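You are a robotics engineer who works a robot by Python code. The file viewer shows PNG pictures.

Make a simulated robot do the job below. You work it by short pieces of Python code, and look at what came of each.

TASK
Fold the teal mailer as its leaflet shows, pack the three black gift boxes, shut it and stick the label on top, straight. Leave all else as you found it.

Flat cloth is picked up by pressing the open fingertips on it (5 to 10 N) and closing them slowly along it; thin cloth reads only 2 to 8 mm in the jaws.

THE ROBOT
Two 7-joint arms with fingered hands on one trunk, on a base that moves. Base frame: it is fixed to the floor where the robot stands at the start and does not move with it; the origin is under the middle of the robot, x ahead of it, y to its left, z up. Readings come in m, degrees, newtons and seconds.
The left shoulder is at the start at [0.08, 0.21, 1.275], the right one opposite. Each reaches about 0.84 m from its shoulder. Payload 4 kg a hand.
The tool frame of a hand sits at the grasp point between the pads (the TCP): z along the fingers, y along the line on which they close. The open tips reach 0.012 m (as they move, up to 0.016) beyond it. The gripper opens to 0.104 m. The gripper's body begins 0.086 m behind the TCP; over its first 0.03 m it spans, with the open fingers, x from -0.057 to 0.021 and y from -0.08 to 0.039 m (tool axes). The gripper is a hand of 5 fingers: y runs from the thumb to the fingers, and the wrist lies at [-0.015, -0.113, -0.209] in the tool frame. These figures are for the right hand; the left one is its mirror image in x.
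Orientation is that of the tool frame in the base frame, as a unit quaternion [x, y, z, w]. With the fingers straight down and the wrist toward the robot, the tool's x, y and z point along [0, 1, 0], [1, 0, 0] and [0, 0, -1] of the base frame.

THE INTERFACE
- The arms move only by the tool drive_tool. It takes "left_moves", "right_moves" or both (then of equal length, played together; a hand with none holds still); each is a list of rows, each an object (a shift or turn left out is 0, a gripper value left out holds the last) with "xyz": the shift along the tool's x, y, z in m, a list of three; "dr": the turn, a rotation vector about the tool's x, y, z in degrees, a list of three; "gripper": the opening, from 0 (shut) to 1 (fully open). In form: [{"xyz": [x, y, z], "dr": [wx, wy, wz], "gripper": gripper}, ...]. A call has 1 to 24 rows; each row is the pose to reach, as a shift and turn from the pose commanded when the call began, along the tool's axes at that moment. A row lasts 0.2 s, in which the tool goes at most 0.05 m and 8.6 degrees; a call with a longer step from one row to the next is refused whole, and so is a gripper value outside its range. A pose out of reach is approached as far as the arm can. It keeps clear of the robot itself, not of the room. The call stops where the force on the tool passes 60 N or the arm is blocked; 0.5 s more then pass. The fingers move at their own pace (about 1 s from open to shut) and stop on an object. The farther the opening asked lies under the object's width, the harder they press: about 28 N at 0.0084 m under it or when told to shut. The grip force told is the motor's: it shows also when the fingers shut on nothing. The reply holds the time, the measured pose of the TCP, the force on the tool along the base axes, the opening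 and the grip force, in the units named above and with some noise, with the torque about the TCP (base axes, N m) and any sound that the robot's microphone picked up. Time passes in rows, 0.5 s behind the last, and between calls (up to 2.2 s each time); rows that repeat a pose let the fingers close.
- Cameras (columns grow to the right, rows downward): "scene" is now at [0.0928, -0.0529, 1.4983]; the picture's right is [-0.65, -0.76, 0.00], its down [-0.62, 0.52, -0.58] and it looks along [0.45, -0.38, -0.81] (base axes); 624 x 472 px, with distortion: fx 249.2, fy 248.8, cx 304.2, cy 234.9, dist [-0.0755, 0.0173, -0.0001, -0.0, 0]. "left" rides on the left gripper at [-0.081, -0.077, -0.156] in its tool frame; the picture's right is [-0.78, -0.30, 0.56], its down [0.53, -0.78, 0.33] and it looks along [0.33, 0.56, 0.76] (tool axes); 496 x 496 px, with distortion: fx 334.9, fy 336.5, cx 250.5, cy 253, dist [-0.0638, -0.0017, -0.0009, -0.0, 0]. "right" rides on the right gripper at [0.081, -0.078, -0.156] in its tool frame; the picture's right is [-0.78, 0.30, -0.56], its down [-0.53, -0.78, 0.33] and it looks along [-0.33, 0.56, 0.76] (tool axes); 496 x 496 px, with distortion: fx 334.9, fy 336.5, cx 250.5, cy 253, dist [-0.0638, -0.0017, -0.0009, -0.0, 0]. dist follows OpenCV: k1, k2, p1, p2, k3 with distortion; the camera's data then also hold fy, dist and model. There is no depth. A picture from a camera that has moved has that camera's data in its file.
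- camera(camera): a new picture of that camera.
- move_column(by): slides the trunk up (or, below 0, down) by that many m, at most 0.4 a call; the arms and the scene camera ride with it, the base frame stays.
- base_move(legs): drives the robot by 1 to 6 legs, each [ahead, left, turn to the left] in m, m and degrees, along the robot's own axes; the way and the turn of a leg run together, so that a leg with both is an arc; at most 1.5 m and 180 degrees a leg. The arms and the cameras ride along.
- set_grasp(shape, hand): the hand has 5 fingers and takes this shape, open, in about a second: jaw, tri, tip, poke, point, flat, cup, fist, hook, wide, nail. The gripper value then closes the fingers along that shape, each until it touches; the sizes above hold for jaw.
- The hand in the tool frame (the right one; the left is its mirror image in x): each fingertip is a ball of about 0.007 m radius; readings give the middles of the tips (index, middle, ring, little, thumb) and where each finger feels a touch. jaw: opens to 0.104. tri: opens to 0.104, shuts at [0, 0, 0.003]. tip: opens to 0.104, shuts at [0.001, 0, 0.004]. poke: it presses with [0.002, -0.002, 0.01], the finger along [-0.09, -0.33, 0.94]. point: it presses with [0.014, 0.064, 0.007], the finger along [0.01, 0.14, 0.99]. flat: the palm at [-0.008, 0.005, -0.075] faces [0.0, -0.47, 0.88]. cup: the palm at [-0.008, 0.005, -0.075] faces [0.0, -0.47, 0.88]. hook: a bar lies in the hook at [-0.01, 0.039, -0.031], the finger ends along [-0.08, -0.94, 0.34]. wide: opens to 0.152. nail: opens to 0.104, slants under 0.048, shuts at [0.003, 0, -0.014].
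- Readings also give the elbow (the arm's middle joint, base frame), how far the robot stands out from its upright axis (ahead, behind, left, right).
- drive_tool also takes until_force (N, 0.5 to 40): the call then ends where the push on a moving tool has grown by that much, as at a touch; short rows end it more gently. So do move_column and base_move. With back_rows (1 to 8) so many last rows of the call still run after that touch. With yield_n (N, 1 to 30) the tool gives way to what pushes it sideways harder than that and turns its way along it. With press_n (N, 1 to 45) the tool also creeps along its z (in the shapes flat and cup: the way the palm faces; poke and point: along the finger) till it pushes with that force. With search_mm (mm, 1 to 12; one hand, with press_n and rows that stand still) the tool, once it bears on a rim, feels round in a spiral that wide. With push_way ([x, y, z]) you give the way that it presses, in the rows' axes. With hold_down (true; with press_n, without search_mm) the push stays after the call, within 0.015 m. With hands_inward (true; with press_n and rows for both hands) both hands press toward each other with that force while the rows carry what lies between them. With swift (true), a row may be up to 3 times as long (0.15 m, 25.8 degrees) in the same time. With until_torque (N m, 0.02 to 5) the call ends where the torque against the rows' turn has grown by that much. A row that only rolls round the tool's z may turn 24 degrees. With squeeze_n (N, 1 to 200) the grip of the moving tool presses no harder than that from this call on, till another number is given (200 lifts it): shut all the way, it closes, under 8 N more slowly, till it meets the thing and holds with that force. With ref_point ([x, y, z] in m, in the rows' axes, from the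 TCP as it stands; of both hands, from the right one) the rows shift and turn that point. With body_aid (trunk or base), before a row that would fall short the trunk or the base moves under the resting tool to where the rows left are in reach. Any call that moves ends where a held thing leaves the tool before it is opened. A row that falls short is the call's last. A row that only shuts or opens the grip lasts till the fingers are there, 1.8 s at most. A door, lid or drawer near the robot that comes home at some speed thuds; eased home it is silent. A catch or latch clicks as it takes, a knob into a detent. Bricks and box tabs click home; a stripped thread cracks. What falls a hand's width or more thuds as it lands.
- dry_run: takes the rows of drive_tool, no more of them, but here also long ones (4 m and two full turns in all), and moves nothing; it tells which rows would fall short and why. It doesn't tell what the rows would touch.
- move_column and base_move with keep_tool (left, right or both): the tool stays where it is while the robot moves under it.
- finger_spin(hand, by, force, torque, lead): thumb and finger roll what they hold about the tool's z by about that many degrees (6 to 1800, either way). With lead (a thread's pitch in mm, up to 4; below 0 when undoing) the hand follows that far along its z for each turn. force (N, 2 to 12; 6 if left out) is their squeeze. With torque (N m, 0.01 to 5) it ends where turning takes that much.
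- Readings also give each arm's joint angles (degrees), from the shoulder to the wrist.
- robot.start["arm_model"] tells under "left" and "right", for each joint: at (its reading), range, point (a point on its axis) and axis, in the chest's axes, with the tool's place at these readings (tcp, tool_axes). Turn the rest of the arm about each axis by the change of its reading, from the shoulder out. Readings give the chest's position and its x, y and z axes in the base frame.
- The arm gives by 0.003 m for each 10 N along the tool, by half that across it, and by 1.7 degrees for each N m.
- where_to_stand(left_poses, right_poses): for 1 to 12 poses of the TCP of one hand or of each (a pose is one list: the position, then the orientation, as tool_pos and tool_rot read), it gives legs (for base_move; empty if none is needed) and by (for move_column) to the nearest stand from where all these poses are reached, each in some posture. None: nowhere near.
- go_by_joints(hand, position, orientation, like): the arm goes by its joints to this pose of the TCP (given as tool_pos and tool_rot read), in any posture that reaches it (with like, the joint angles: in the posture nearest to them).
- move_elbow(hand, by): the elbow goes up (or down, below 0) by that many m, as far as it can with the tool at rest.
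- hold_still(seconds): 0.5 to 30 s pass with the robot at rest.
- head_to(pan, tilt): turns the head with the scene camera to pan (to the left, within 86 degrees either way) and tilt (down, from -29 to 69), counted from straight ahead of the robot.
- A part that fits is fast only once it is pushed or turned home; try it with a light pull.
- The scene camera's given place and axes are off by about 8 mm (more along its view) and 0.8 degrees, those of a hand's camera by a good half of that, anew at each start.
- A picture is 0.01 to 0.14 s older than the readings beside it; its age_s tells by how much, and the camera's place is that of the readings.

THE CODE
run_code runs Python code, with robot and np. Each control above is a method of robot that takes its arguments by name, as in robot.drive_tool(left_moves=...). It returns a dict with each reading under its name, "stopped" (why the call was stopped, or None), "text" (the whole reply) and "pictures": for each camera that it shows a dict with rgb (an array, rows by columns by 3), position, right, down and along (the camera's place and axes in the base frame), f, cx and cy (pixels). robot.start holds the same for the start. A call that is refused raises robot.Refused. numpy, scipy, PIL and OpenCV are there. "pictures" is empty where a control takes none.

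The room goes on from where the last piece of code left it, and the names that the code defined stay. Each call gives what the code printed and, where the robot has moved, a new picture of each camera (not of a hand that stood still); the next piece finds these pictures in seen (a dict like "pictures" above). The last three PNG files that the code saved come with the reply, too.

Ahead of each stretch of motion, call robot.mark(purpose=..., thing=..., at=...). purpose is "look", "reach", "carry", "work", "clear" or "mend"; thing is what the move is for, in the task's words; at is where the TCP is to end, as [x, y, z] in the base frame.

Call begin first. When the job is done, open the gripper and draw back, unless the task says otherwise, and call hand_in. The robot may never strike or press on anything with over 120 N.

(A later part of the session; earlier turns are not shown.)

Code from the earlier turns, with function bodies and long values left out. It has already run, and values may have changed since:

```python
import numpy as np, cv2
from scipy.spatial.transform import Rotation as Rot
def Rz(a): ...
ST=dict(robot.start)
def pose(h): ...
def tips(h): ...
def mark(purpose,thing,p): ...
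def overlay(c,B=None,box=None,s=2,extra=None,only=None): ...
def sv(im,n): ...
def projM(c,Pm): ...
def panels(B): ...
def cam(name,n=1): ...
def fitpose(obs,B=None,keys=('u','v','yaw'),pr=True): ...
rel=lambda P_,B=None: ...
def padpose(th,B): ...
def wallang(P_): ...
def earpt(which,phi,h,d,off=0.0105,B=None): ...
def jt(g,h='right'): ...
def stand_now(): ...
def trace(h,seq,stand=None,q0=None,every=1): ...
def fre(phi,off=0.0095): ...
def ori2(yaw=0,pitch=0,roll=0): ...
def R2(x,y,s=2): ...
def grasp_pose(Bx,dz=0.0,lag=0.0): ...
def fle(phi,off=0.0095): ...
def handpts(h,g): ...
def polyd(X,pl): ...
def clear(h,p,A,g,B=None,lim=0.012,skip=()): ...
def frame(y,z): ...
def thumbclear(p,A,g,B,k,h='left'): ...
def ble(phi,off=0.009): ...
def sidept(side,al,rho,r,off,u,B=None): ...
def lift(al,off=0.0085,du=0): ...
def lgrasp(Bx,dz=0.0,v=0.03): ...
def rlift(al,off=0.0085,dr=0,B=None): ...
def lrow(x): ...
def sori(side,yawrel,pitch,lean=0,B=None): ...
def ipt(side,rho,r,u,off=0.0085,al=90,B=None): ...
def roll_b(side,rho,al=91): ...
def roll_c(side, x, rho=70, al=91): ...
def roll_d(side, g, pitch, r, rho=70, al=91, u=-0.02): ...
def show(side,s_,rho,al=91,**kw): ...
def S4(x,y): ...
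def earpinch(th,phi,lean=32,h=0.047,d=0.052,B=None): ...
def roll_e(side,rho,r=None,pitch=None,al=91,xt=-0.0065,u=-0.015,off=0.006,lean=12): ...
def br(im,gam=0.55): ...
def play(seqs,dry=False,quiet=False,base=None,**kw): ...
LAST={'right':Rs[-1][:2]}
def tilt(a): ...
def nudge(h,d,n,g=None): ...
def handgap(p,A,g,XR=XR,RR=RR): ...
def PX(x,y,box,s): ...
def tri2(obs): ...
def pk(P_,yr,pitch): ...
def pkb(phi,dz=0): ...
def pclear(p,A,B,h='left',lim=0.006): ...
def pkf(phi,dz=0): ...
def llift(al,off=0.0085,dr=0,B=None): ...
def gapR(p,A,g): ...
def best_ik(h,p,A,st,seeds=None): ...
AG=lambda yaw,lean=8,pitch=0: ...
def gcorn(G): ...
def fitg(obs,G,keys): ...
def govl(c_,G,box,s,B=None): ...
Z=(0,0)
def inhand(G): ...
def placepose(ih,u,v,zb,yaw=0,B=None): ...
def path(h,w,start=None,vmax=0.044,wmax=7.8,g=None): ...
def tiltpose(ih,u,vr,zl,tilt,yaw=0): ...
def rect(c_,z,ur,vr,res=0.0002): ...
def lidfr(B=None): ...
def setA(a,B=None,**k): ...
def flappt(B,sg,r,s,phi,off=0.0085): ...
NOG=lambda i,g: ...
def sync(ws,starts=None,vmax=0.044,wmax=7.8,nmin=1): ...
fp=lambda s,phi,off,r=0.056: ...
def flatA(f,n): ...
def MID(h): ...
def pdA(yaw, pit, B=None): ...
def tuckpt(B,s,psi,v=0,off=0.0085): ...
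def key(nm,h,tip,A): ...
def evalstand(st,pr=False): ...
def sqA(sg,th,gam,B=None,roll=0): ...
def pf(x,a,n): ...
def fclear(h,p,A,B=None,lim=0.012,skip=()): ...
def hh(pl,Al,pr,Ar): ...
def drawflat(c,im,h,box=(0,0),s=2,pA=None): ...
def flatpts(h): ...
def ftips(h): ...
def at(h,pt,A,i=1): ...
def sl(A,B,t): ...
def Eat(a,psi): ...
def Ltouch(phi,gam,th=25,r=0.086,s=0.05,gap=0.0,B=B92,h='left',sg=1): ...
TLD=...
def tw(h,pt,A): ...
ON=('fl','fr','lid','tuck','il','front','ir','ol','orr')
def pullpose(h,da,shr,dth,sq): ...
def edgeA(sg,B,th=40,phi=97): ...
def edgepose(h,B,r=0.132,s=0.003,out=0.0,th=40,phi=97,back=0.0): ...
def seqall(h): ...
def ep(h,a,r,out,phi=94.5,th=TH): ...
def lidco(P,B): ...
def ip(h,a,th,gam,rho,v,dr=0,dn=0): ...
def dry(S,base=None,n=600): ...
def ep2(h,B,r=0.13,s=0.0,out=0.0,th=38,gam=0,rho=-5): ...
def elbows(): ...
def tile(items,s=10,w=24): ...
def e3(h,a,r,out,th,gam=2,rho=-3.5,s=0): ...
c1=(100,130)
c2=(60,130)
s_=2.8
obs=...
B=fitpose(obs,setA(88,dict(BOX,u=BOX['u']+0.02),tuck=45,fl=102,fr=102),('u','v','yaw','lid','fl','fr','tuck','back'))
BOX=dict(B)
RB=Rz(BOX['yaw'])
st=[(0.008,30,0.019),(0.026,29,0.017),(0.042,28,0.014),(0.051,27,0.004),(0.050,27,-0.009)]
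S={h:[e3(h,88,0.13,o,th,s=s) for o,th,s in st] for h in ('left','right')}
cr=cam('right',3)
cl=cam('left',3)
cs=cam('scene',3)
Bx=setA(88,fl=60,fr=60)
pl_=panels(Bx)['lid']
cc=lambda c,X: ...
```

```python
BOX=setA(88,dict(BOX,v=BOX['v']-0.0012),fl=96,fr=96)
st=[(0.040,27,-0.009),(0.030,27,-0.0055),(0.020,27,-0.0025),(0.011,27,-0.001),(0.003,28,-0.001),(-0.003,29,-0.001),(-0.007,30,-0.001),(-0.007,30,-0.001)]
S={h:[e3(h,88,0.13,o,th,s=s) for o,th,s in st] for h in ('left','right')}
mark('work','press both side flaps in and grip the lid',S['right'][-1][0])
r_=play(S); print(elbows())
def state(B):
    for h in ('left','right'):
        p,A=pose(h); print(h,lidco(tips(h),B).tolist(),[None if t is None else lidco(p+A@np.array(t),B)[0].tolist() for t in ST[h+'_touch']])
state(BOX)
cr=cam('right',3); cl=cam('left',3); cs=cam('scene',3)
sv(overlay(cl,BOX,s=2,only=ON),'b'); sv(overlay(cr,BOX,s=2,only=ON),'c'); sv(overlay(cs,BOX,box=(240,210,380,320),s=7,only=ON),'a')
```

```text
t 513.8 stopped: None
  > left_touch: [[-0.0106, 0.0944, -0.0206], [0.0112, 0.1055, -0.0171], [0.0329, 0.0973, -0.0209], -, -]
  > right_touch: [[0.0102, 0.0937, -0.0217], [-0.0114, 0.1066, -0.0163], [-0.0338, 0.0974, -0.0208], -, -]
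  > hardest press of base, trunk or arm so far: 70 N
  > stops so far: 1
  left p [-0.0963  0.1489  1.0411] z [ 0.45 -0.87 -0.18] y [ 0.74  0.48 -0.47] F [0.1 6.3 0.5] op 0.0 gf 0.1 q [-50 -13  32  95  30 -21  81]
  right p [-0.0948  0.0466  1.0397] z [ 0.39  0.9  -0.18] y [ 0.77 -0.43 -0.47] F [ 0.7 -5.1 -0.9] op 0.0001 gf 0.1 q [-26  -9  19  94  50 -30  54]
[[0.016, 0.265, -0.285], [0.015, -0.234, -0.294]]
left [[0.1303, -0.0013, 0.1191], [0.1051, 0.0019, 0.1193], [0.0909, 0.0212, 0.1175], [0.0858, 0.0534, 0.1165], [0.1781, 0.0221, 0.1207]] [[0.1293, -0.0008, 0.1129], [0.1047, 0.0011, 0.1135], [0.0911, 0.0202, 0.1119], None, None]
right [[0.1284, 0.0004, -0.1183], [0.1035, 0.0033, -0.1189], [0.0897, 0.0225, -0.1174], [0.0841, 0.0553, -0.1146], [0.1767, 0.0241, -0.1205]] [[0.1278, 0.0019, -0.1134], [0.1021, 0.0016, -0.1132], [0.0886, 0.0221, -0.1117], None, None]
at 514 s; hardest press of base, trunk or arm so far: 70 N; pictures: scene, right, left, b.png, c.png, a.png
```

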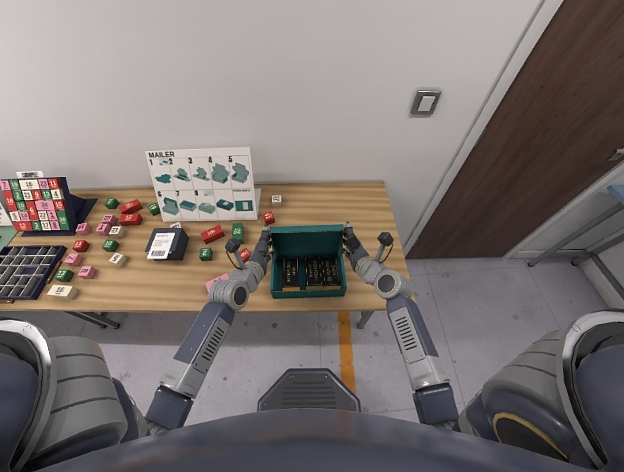

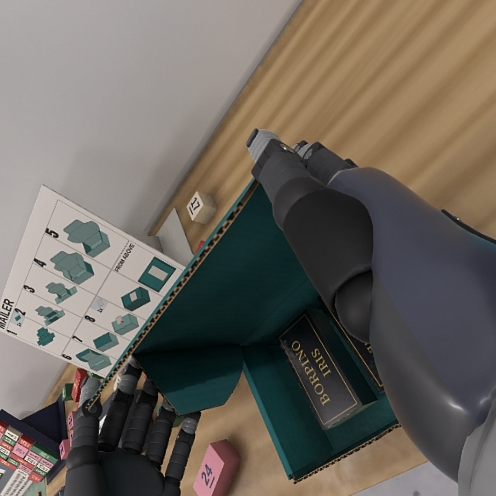

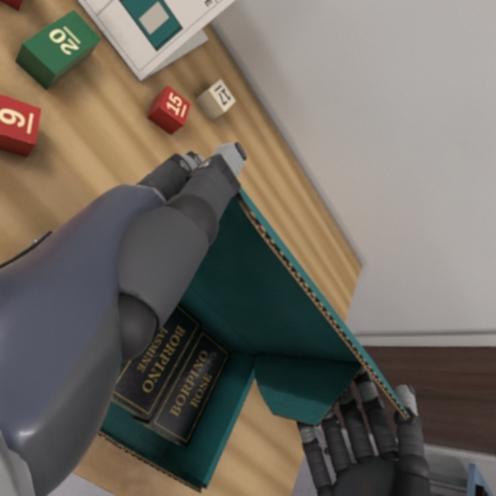

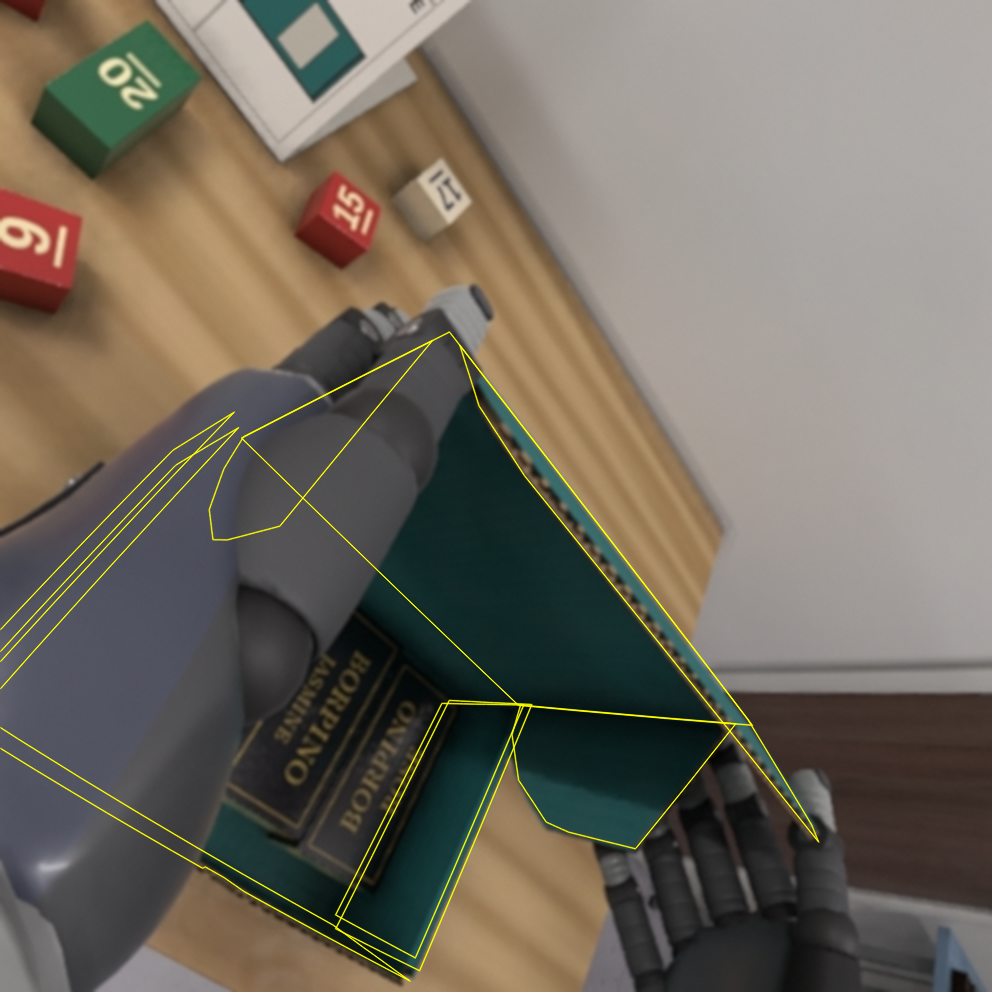

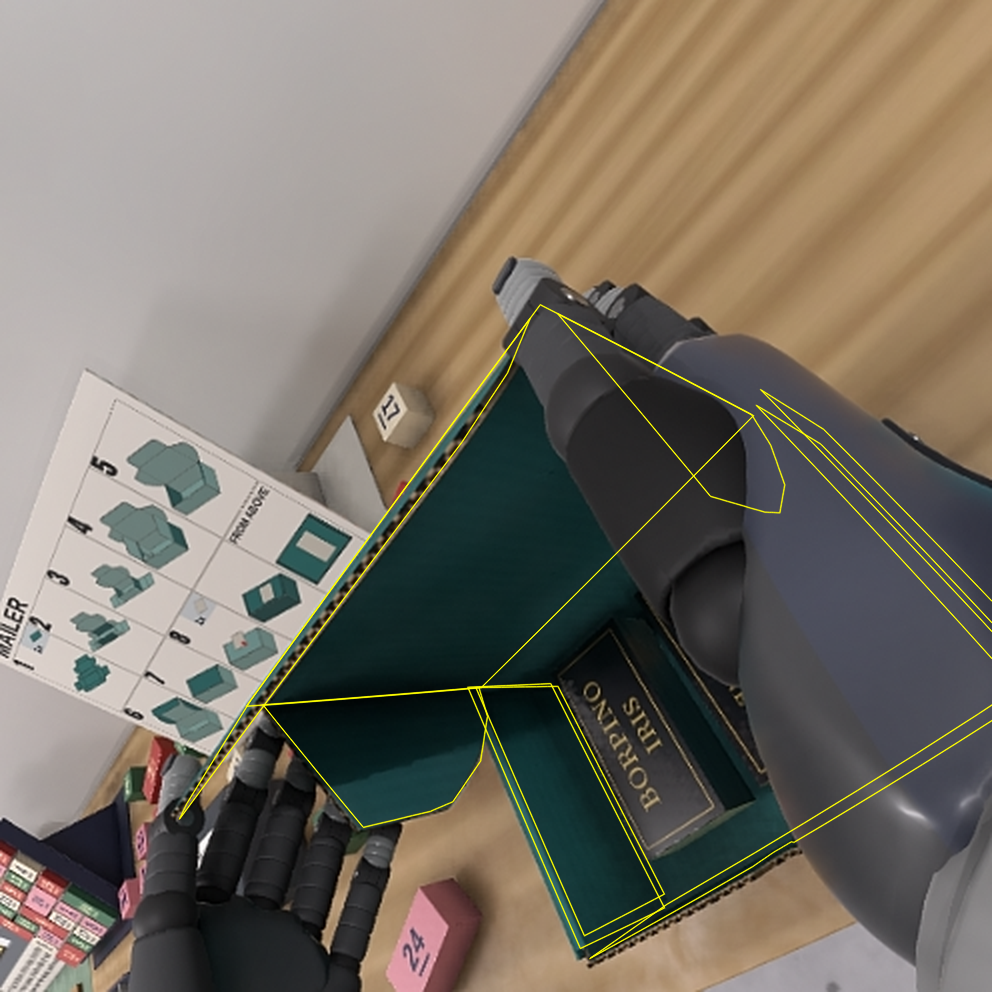

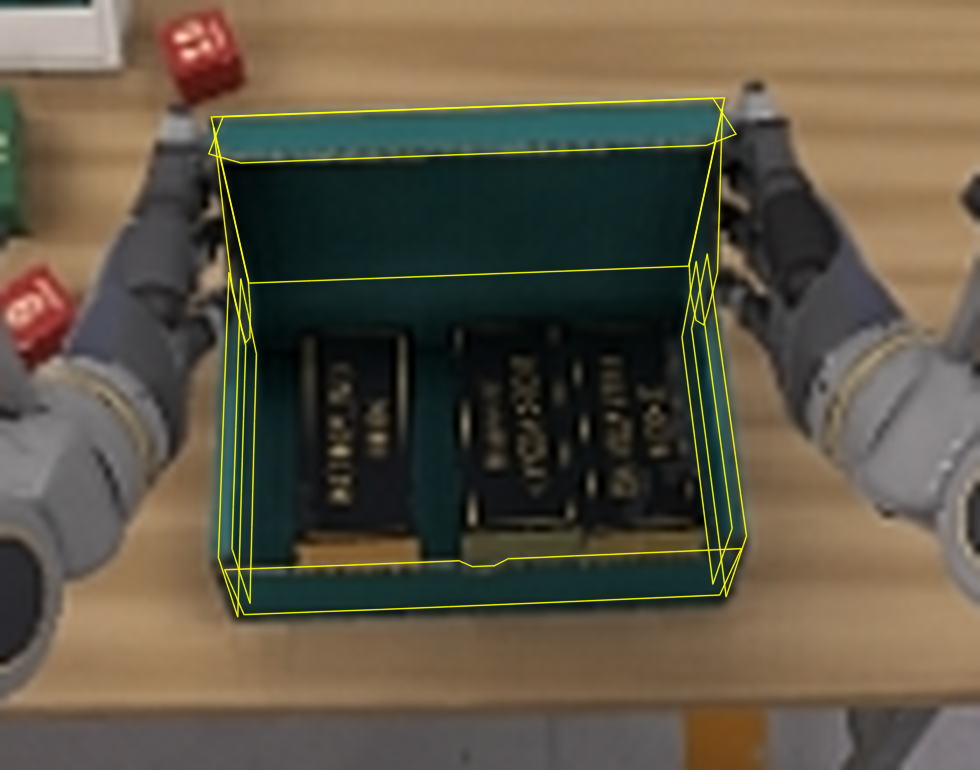

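```python
st=[(87.7,0.1295,-0.0105,30),(86.5,0.1285,-0.012,29.5),(84,0.128,-0.012,28.5),(80,0.1275,-0.012,27.5),(75.5,0.1275,-0.012,27),(71,0.1275,-0.012,27),(66,0.1275,-0.012,27.5),(61,0.1275,-0.012,28.5),(57,0.1275,-0.012,30)]
S={h:[e3(h,a,r,o,th,gam=3.2,rho=-4.5,s=-0.001) for a,r,o,th in st] for h in ('left','right')}
d_=dry(S); print(d_)
for h in S: trace(h,S[h],every=4)
if 'every row' in d_:
    mark('work','shut the lid with the side flaps held in',S['right'][-1][0])
    r_=play(S,base=dict(LAST)); print(elbows())
    B=setA(57); state(B)
    cr=cam('right',3); cl=cam('left',3); cs=cam('scene',3)
    sv(overlay(cl,B,s=2,only=ON),'b'); sv(overlay(cr,B,s=2,only=ON),'c'); sv(overlay(cs,B,box=(240,210,380,320),s=7,only=ON),'a')
```

```text
every row is in reach
0 [-53 -12  34  93  37 -21  76] 0.0 0.0 elb [-0.57  0.37  1.13] wr [-0.28  0.28  1.12]
4 [-50 -18  27  94  35 -11  79] 0.0 0.0 elb [-0.58  0.39  1.14] wr [-0.31  0.27  1.1 ]
8 [-40 -23  15  97  31 -11  83] 0.0 0.0 elb [-0.61  0.4   1.15] wr [-0.35  0.27  1.09]
0 [-27  -9  20  92  54 -31  51] 0.0 0.0 elb [-0.57 -0.13  1.13] wr [-0.27 -0.09  1.12]
4 [-28 -15  18  93  66 -24  40] 0.0 0.0 elb [-0.59 -0.14  1.14] wr [-0.3  -0.09  1.1 ]
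8 [-28 -21  15  96  64 -22  43] 0.0 0.0 elb [-0.62 -0.16  1.15] wr [-0.33 -0.09  1.09]
t 516.4 stopped: None
  > left_touch: [[-0.0103, 0.0931, -0.0232], [0.0111, 0.1041, -0.0162], -, -, -]
  > right_touch: [[0.0082, 0.0914, -0.0221], [-0.0106, 0.1057, -0.0154], [-0.0317, 0.0954, -0.0171], -, -]
  > hardest press of base, trunk or arm so far: 70 N
  > stops so far: 1
  left p [-0.1616  0.1444  1.0213] z [ 0.45 -0.88 -0.16] y [ 0.75  0.47 -0.47] F [-0.6  8.4  1.9] op 0.0 gf 0.1 q [-36 -23  13  98  28 -10  83]
  right p [-0.1596  0.0447  1.0208] z [ 0.4   0.9  -0.17] y [ 0.78 -0.43 -0.46] F [  0.5 -10.    3.4] op 0.0963 gf 0.1 q [-29 -22  15  97  62 -19  46]
[[-0.033, 0.286, -0.266], [-0.037, -0.27, -0.269]]
left [[0.1293, -0.0023, 0.1163], [0.1091, 0.013, 0.1134], [0.1081, 0.0383, 0.1108], [0.1199, 0.0681, 0.1128], [0.1824, -0.0064, 0.1186]] [[0.1307, 0.0001, 0.1118], [0.1094, 0.0129, 0.1088], None, None, None]
right [[0.1305, -0.0005, -0.1159], [0.1095, 0.0129, -0.1177], [0.1089, 0.038, -0.1115], [0.1215, 0.0679, -0.1108], [0.1837, -0.0049, -0.1208]] [[0.1314, 0.003, -0.1127], [0.1087, 0.0123, -0.1118], [0.1078, 0.0354, -0.1072], None, None]
at 517 s; hardest press of base, trunk or arm so far: 70 N; pictures: scene, right, left, b.png, c.png, a.png
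```

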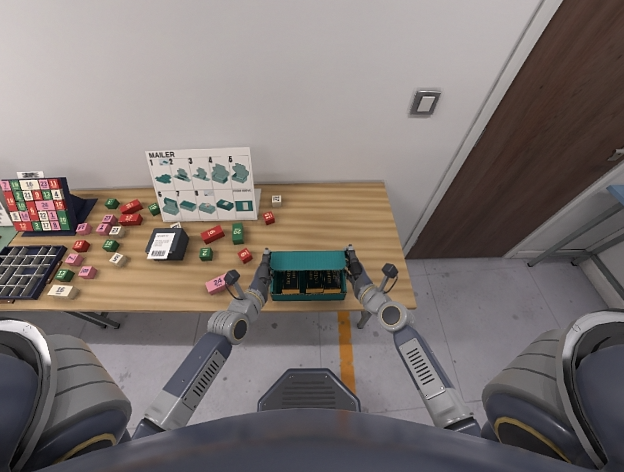

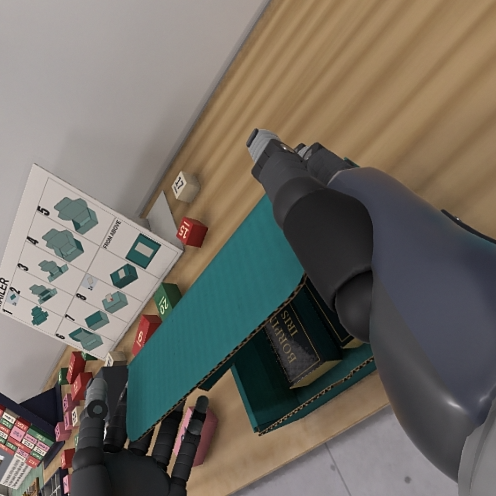

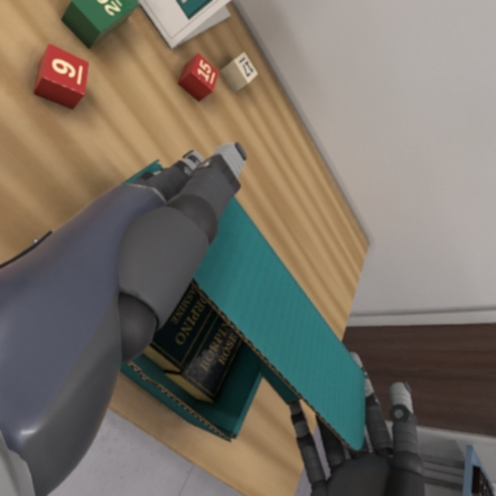

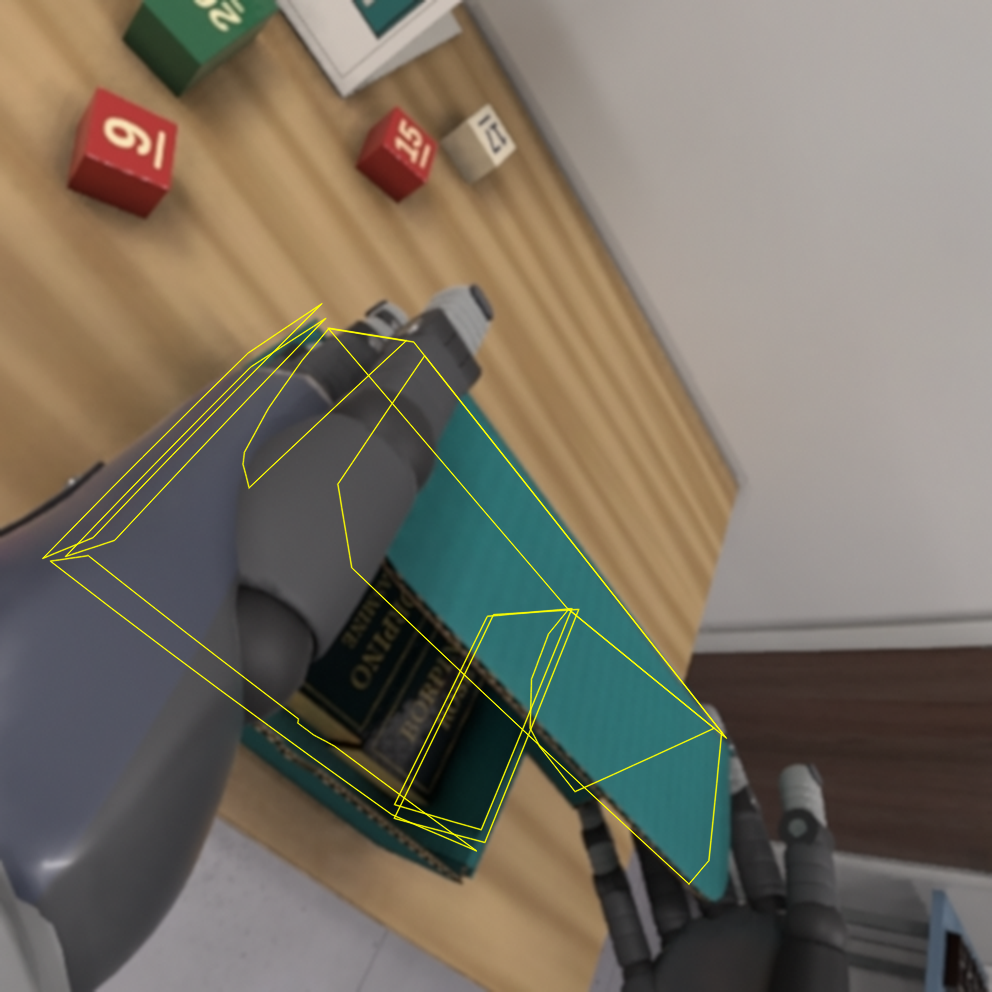

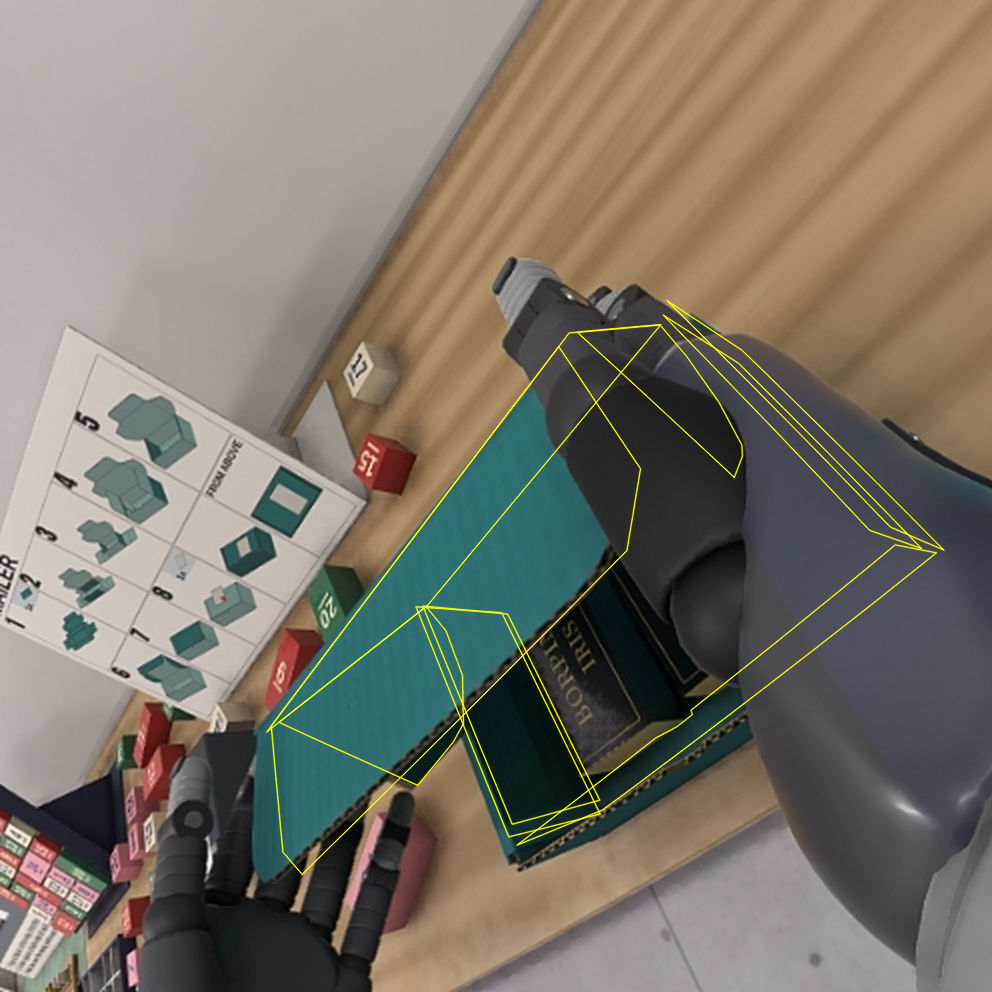

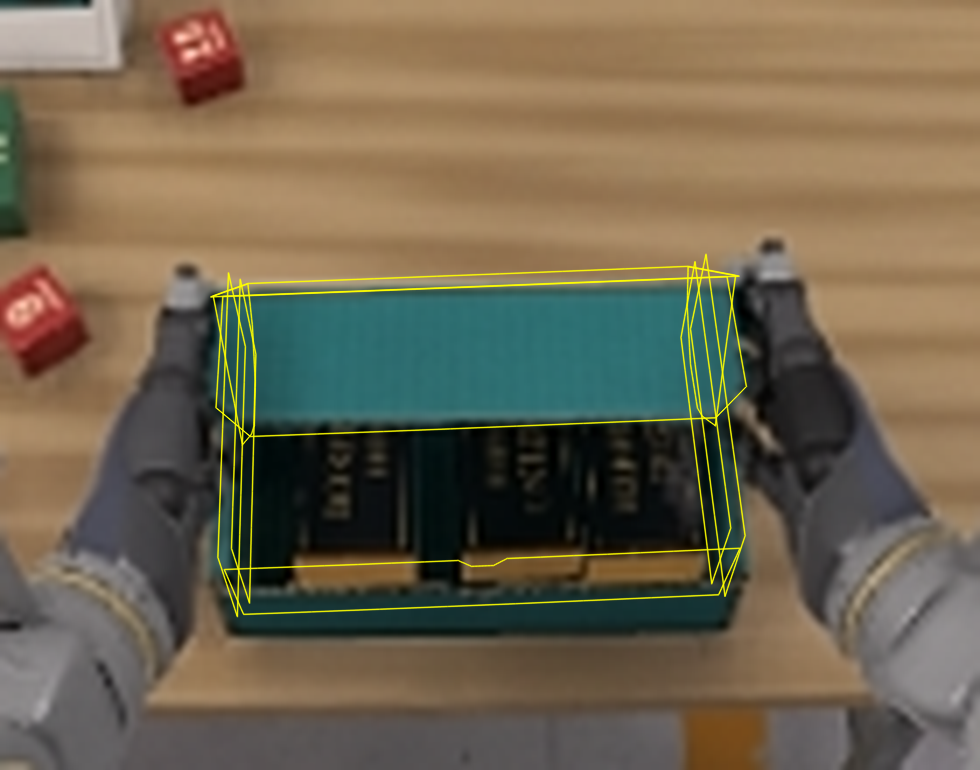

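```python
sv(br(overlay(cl,None,box=(200,300,420,470),s=4.5),0.55),'b'); sv(br(overlay(cr,None,box=(100,300,320,470),s=4.5),0.55),'c')
obs=[(cl,PX(463,880,Z,2),'front',7),(cl,PX(473,874,Z,2),'orr',3),(cl,PX(714,899,Z,2),'tuck',4),(cl,PX(315,321,Z,2),'ol',2),(cl,PX(722,733,Z,2),'lid',3),(cl,PX(578,803,Z,2),'fr',5),
(cr,PX(521,869,Z,2),'front',2),(cr,PX(510,861,Z,2),'ol',3),(cr,PX(272,878,Z,2),'tuck',3),(cr,PX(262,729,Z,2),'lid',2),(cr,PX(412,783,Z,2),'fl',5)]
B=fitpose(obs,setA(62,dict(BOX,u=BOX['u']-0.012)),('u','v','yaw','lid','fl','fr','tuck'))
print(180-B['back']-B['lid'], np.round(lidfr(B)[0],4)); state(B)
sv(overlay(cs,B,box=(240,210,380,320),s=7,only=ON),'a')
```

```text
{'u': np.float64(-0.1069), 'v': np.float64(0.0967), 'yaw': np.float64(0.4998), 'lid': np.float64(23.8101), 'fl': np.float64(105.7959), 'fr': np.float64(103.3128), 'tuck': np.float64(51.0137)} res [-0.5  0.2 -1.1 -1.2 -0.  -0.2 -1.  -0.7  8.3  7.9 -0.1  0.1  1.3 -1.8
  2.6 -2.2 -0.   0.  -4.6  0.5  0.2  0.1]
62.041342838605054 [-0.0363  0.0974  0.8807]
left [[0.124, -0.0004, 0.1175], [0.1025, 0.013, 0.1146], [0.0992, 0.0381, 0.1115], [0.1083, 0.0688, 0.1127], [0.1772, 0.0003, 0.1193]] [[0.1251, 0.002, 0.1129], [0.1027, 0.0129, 0.11], None, None, None]
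right [[0.1225, -0.0032, -0.1147], [0.1004, 0.0082, -0.1164], [0.0976, 0.0333, -0.1108], [0.1076, 0.0642, -0.1108], [0.1758, -0.0031, -0.1202]] [[0.1231, 0.0005, -0.1115], [0.0997, 0.0077, -0.1106], [0.0969, 0.0307, -0.1064], None, None]
at 517 s; hardest press of base, trunk or arm so far: 70 N; pictures: b.png, c.png, a.png
```

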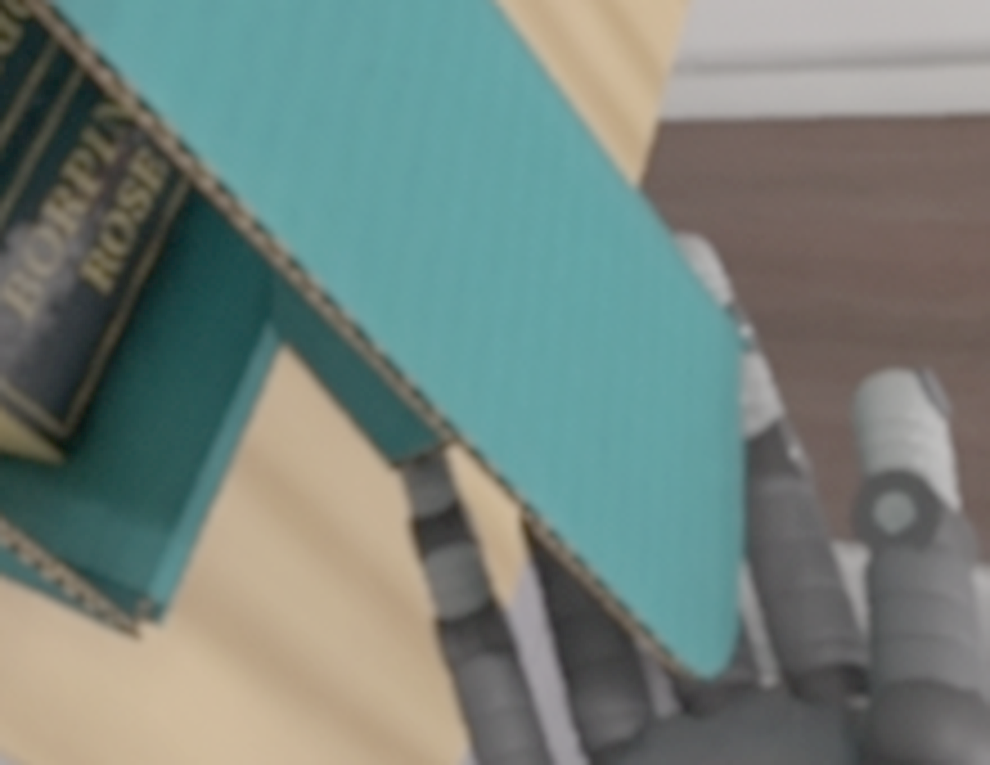

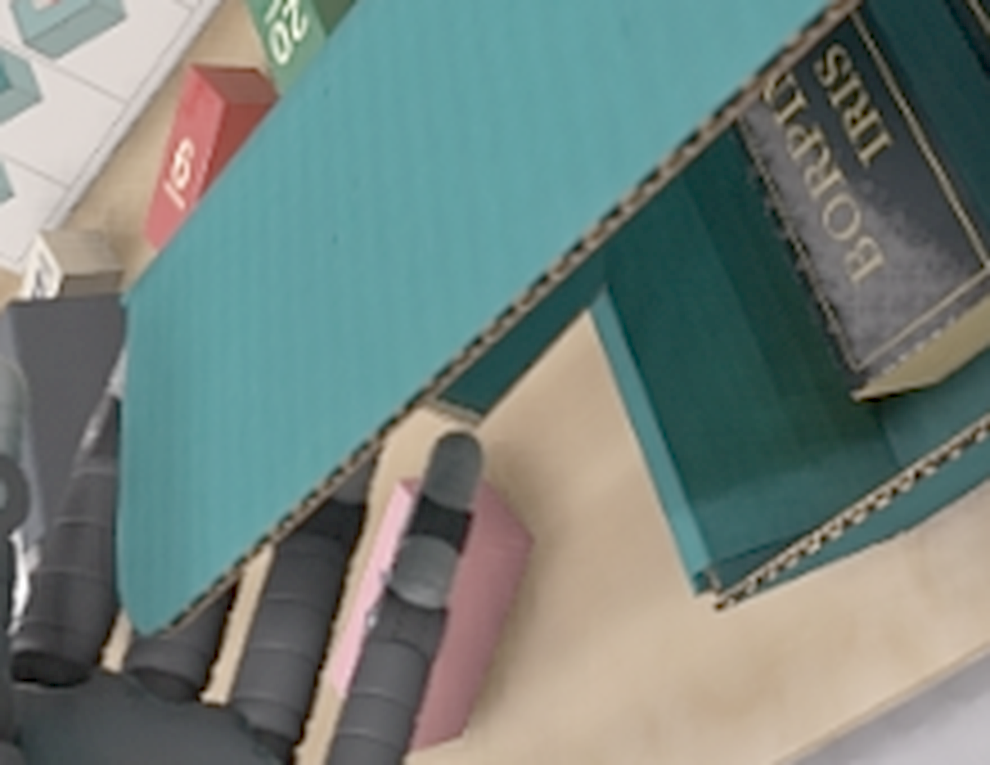

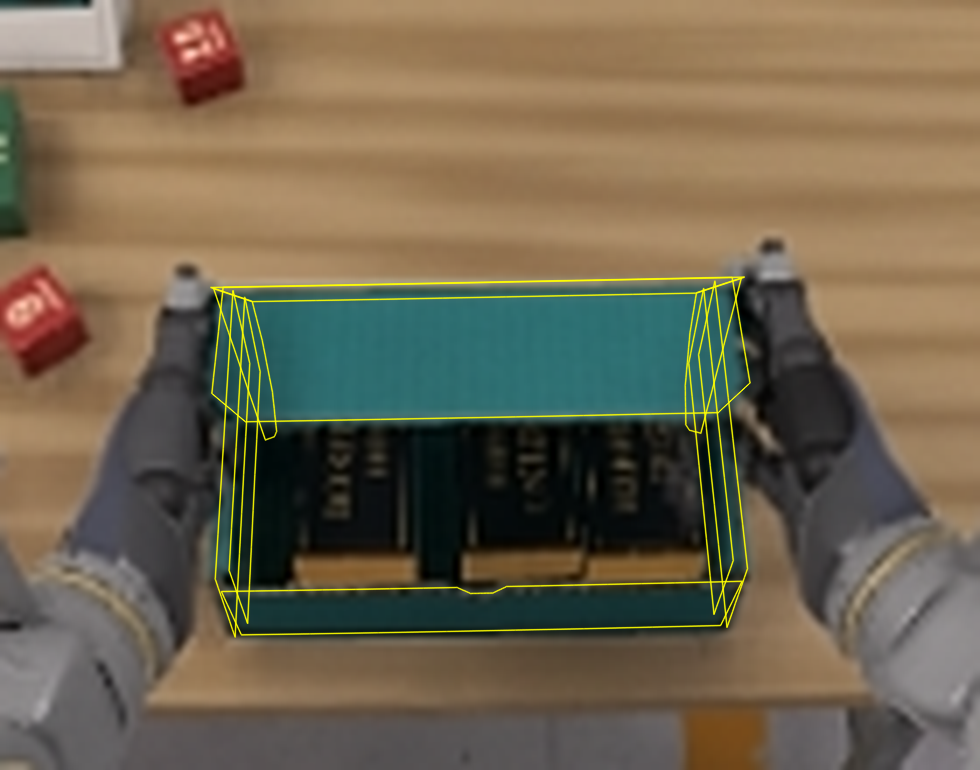

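```python
BOX=dict(B); RB=Rz(BOX['yaw']); vL=RB@[0,1,0]; uF=RB@[1,0,0]; H0=lidfr()[0].copy()
SQ0={h:(LAST[h][0].copy(),LAST[h][1].copy()) for h in ('left','right')}
for h in SQ0: print(h,lidco(SQ0[h][0]+SQ0[h][1]@TLD[h][0],BOX))
def arc(h,da,dth,shr=0,sq=0):
    sg=1 if h=='left' else -1; p,A=SQ0[h]; T=TLD[h][0]; x=p+A@T-H0; cv=(x@vL)*vL; x=x-cv; rr=np.linalg.norm(x)
    x=Rot.from_rotvec(-vL*np.radians(da)).apply(x)*(rr-shr)/rr
    A2=Rot.from_rotvec(vL*np.radians(dth)).as_matrix()@A
    return (H0+x+cv-sg*vL*sq-A2@T,A2,None)
st=[(2.5,0.5,0),(7,1.5,-0.0005),(12,3,-0.001),(17,4.5,-0.001),(22,6,-0.001),(25,7,-0.001),(26,7,-0.001),(26,7,-0.001),(26,7,-0.001)]
S={h:[arc(h,*x) for x in st] for h in ('left','right')}
d_=dry(S); print(d_)
for h in S: trace(h,S[h],every=4)
if 'every row' in d_:
    mark('work','shut the lid with the side flaps held in',S['right'][-1][0])
    r_=play(S,base=dict(LAST)); print(elbows(),[l for l in r_['text'].split('\n') if 'mean' in l])
    B=setA(36); state(B)
    cr=cam('right',3); cl=cam('left',3); cs=cam('scene',3)
    sv(overlay(cl,B,s=2,only=ON),'b'); sv(overlay(cr,B,s=2,only=ON),'c'); sv(overlay(cs,B,box=(240,210,380,320),s=7,only=ON),'a')
```

```text
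left [[0.122  0.0005 0.1077]]
right [[ 0.1197 -0.0038 -0.1052]]
every row is in reach
0 [-39 -23  15  97  31 -11  83] 0.0 0.0 elb [-0.62  0.4   1.15] wr [-0.35  0.27  1.09]
4 [-34 -26   9  98  28 -13  86] 0.0 0.0 elb [-0.63  0.4   1.16] wr [-0.37  0.27  1.09]
8 [-33 -27   8  98  28 -14  86] 0.0 0.0 elb [-0.64  0.4   1.16] wr [-0.37  0.27  1.09]
0 [-30 -22  16  96  64 -21  45] 0.0 0.0 elb [-0.62 -0.17  1.15] wr [-0.34 -0.09  1.09]
4 [-27 -26  12  98  58 -22  53] 0.0 0.0 elb [-0.64 -0.17  1.16] wr [-0.36 -0.09  1.09]
8 [-27 -26  12  98  57 -22  53] 0.0 0.0 elb [-0.64 -0.17  1.16] wr [-0.36 -0.09  1.09]
t 519.3 stopped: None
  > left_touch: [[-0.0141, 0.0943, -0.0194], -, -, -, [-0.0374, 0.0585, -0.0452]]
  > right_touch: [[0.0113, 0.0931, -0.0171], -, [-0.0323, 0.0954, -0.0184], -, -]
  > hardest press of base, trunk or arm so far: 70 N
  > stops so far: 1
  left p [-0.1996  0.1403  0.9934] z [ 0.41 -0.89 -0.21] y [ 0.69  0.45 -0.56] F [-1.   3.1  3.1] op 0.0 gf 0.0 q [-32 -27   7  99  28 -14  86]
  right p [-0.2     0.0523  0.9952] z [ 0.35  0.92 -0.2 ] y [ 0.71 -0.4  -0.58] F [-0.4 -0.9  0.7] op 0.0001 gf 0.1 q [-26 -27  11  98  57 -22  53]
[[-0.053, 0.287, -0.254], [-0.06, -0.274, -0.26]] ['left_mean force: [0.82, 2.74, 2.42]', 'right_mean force: [-0.95, -1.04, 0.37]']
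left [[0.1235, -0.0009, 0.1083], [0.111, 0.0224, 0.1095], [0.1235, 0.0449, 0.1064], [0.1479, 0.0657, 0.1082], [0.1695, -0.0323, 0.1143]] [[0.1225, -0.0035, 0.1052], None, None, None, [0.1658, -0.0266, 0.114]]
right [[0.1226, -0.0013, -0.1038], [0.1106, 0.0215, -0.1046], [0.1218, 0.0422, -0.1025], [0.147, 0.064, -0.1031], [0.1668, -0.031, -0.1116]] [[0.1217, -0.002, -0.0976], None, [0.1211, 0.0417, -0.0967], None, None]
at 519 s; hardest press of base, trunk or arm so far: 70 N; pictures: scene, right, left, b.png, c.png, a.png
```

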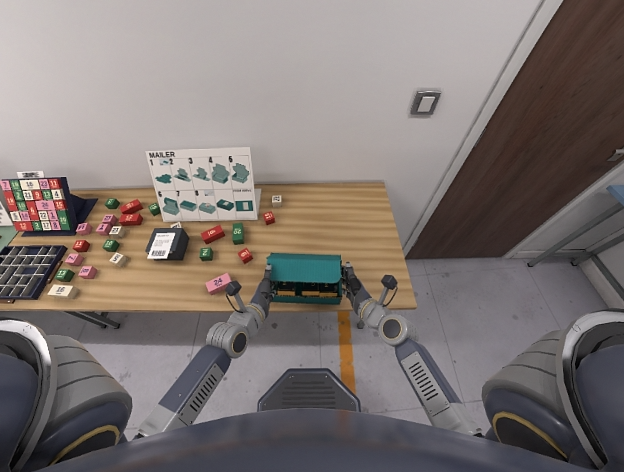

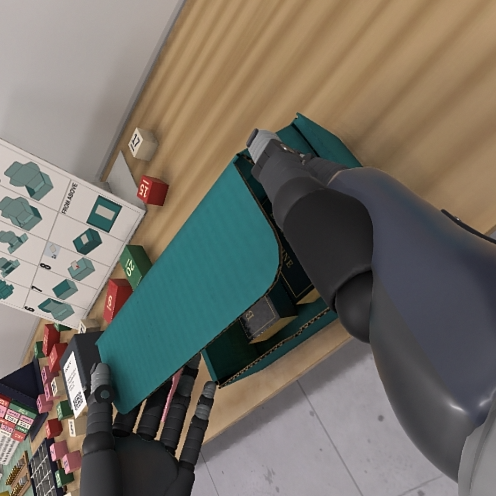

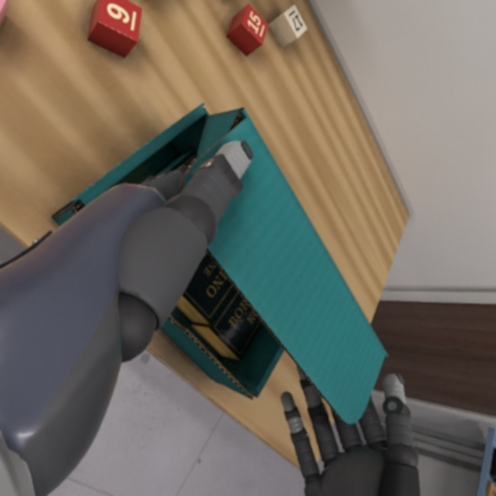

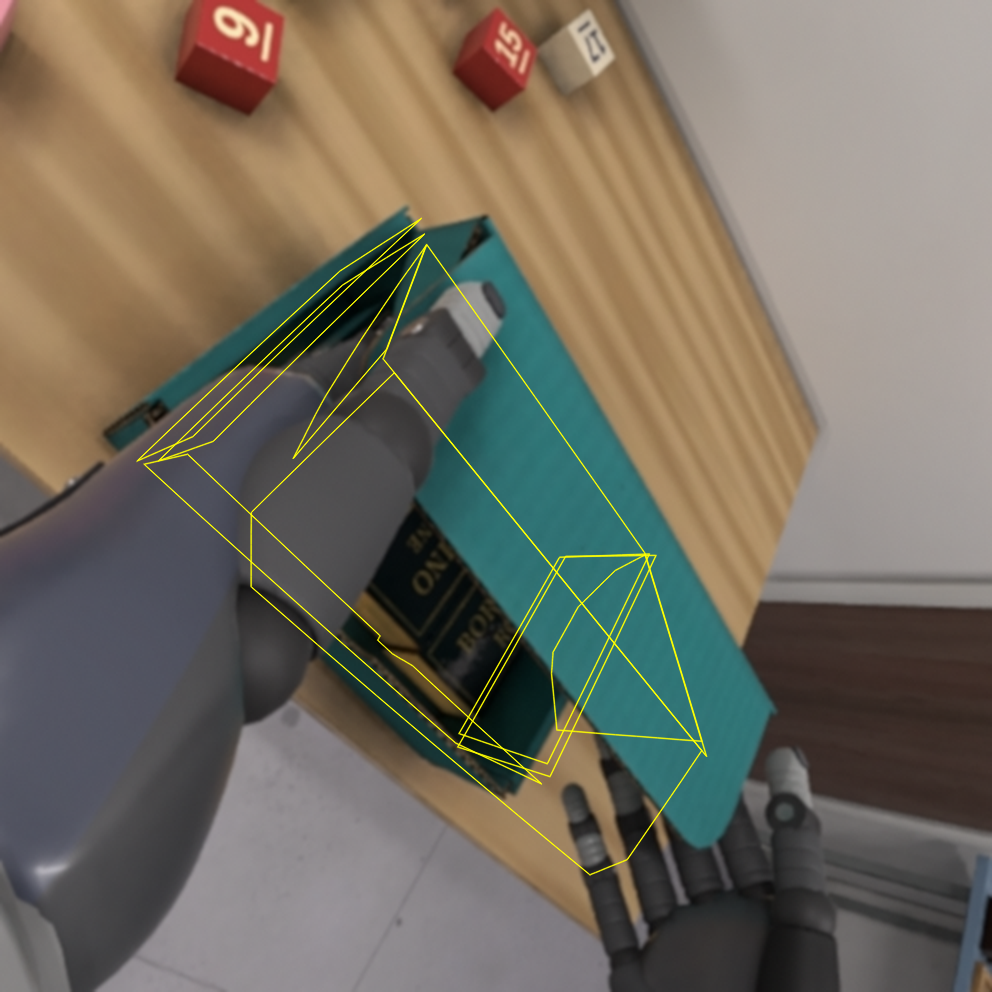

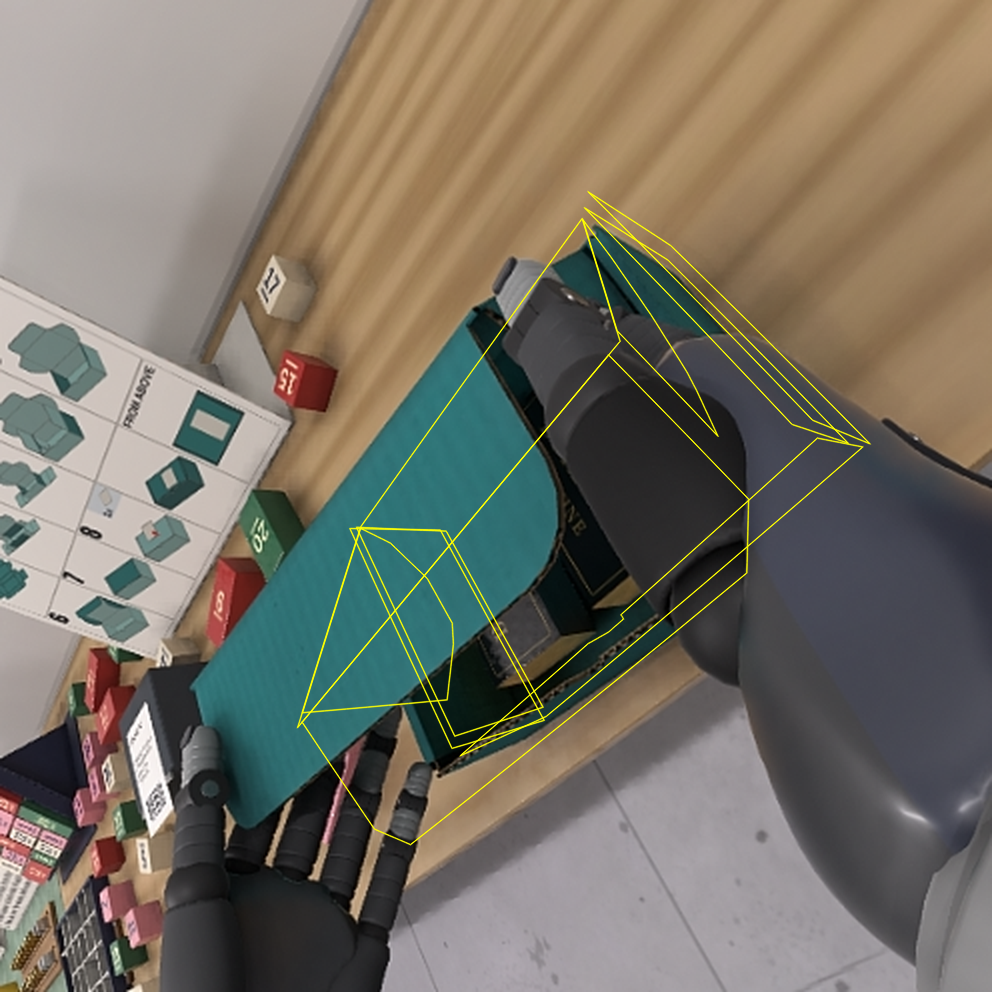

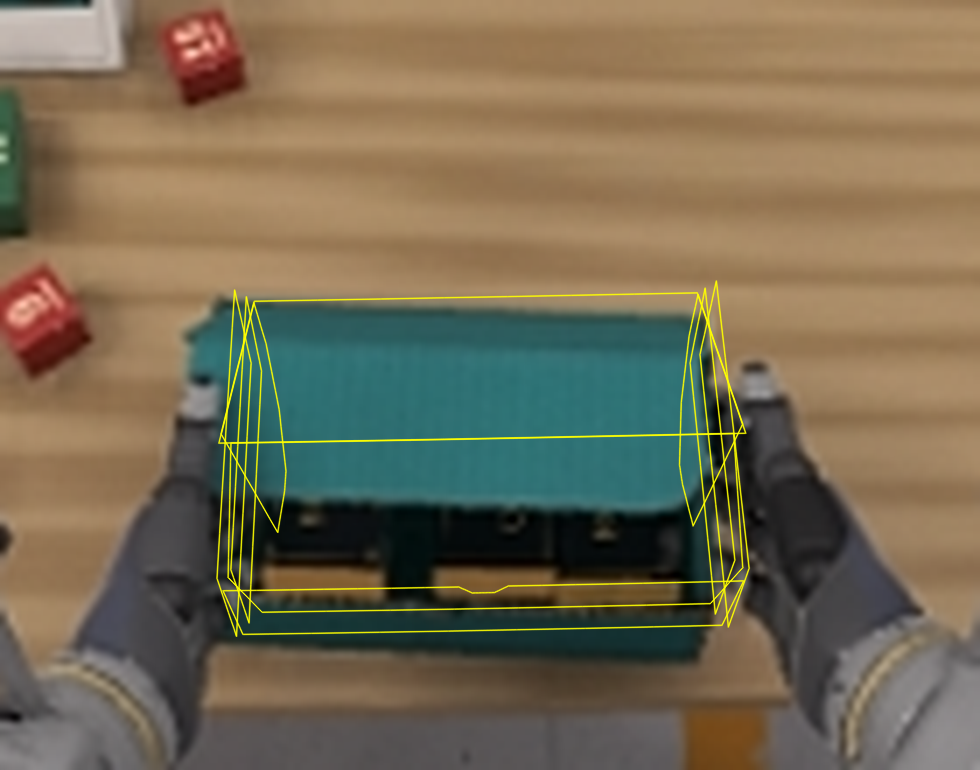

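```python
obs=[(cl,PX(506,795,Z,2),'front',7),(cl,PX(514,791,Z,2),'orr',3),(cl,PX(408,208,Z,2),'ol',2),(cl,PX(486,217,Z,2),'lid',2),(cl,PX(775,710,Z,2),'lid',3),(cl,PX(104,433,Z,2),'ol',3),(cl,PX(697,848,Z,2),'tuck',4),
(cr,PX(440,774,Z,2),'front',2),(cr,PX(192,686,Z,2),'lid',2),(cr,PX(473,309,Z,2),'lid',3),(cr,PX(594,226,Z,2),'orr',2),(cr,PX(251,826,Z,2),'tuck',3)]
B=fitpose(obs,setA(53,dict(BOX,u=BOX['u']-0.008,v=BOX['v']+0.013,yaw=-1.5),tuck=60),('u','v','yaw','lid','tuck','back','front'))
print(180-B['back']-B['lid'], np.round(lidfr(B)[0],4)); state(B)
B=dict(B,fl=120,fr=100)
sv(br(overlay(cl,B,s=2,only=ON),0.7),'b'); sv(br(overlay(cr,B,s=2,only=ON),0.7),'c'); sv(overlay(cs,B,box=(240,210,380,320),s=7,only=ON),'a')
```

```text
{'u': np.float64(-0.1188), 'v': np.float64(0.1103), 'yaw': np.float64(-2.9644), 'lid': np.float64(37.1858), 'tuck': np.float64(53.0227), 'back': np.float64(89.2465), 'front': np.float64(86.8254)} res [  0.4  -0.   -0.2   0.7  -1.9  -0.6   0.5  -2.1   1.2  -0.2  20.6 -13.3
   1.2  -0.6   1.6  -0.1   2.5   1.1   2.8  -0.2   1.6   2.3   1.7   1. ]
53.56777243647573 [-0.0416  0.1063  0.8808]
left [[0.1182, 0.037, 0.0934], [0.0993, 0.0554, 0.0944], [0.1042, 0.0805, 0.0899], [0.1213, 0.1077, 0.0897], [0.1717, 0.0212, 0.0983]] [[0.1179, 0.0341, 0.0904], None, None, None, [0.1665, 0.0255, 0.098]]
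right [[0.1099, 0.026, -0.1183], [0.0915, 0.0441, -0.1192], [0.0959, 0.0673, -0.1185], [0.1134, 0.0957, -0.121], [0.1606, 0.0107, -0.1271]] [[0.1094, 0.0254, -0.112], None, [0.0957, 0.0668, -0.1126], None, None]
at 519 s; hardest press of base, trunk or arm so far: 70 N; pictures: b.png, c.png, a.png
```

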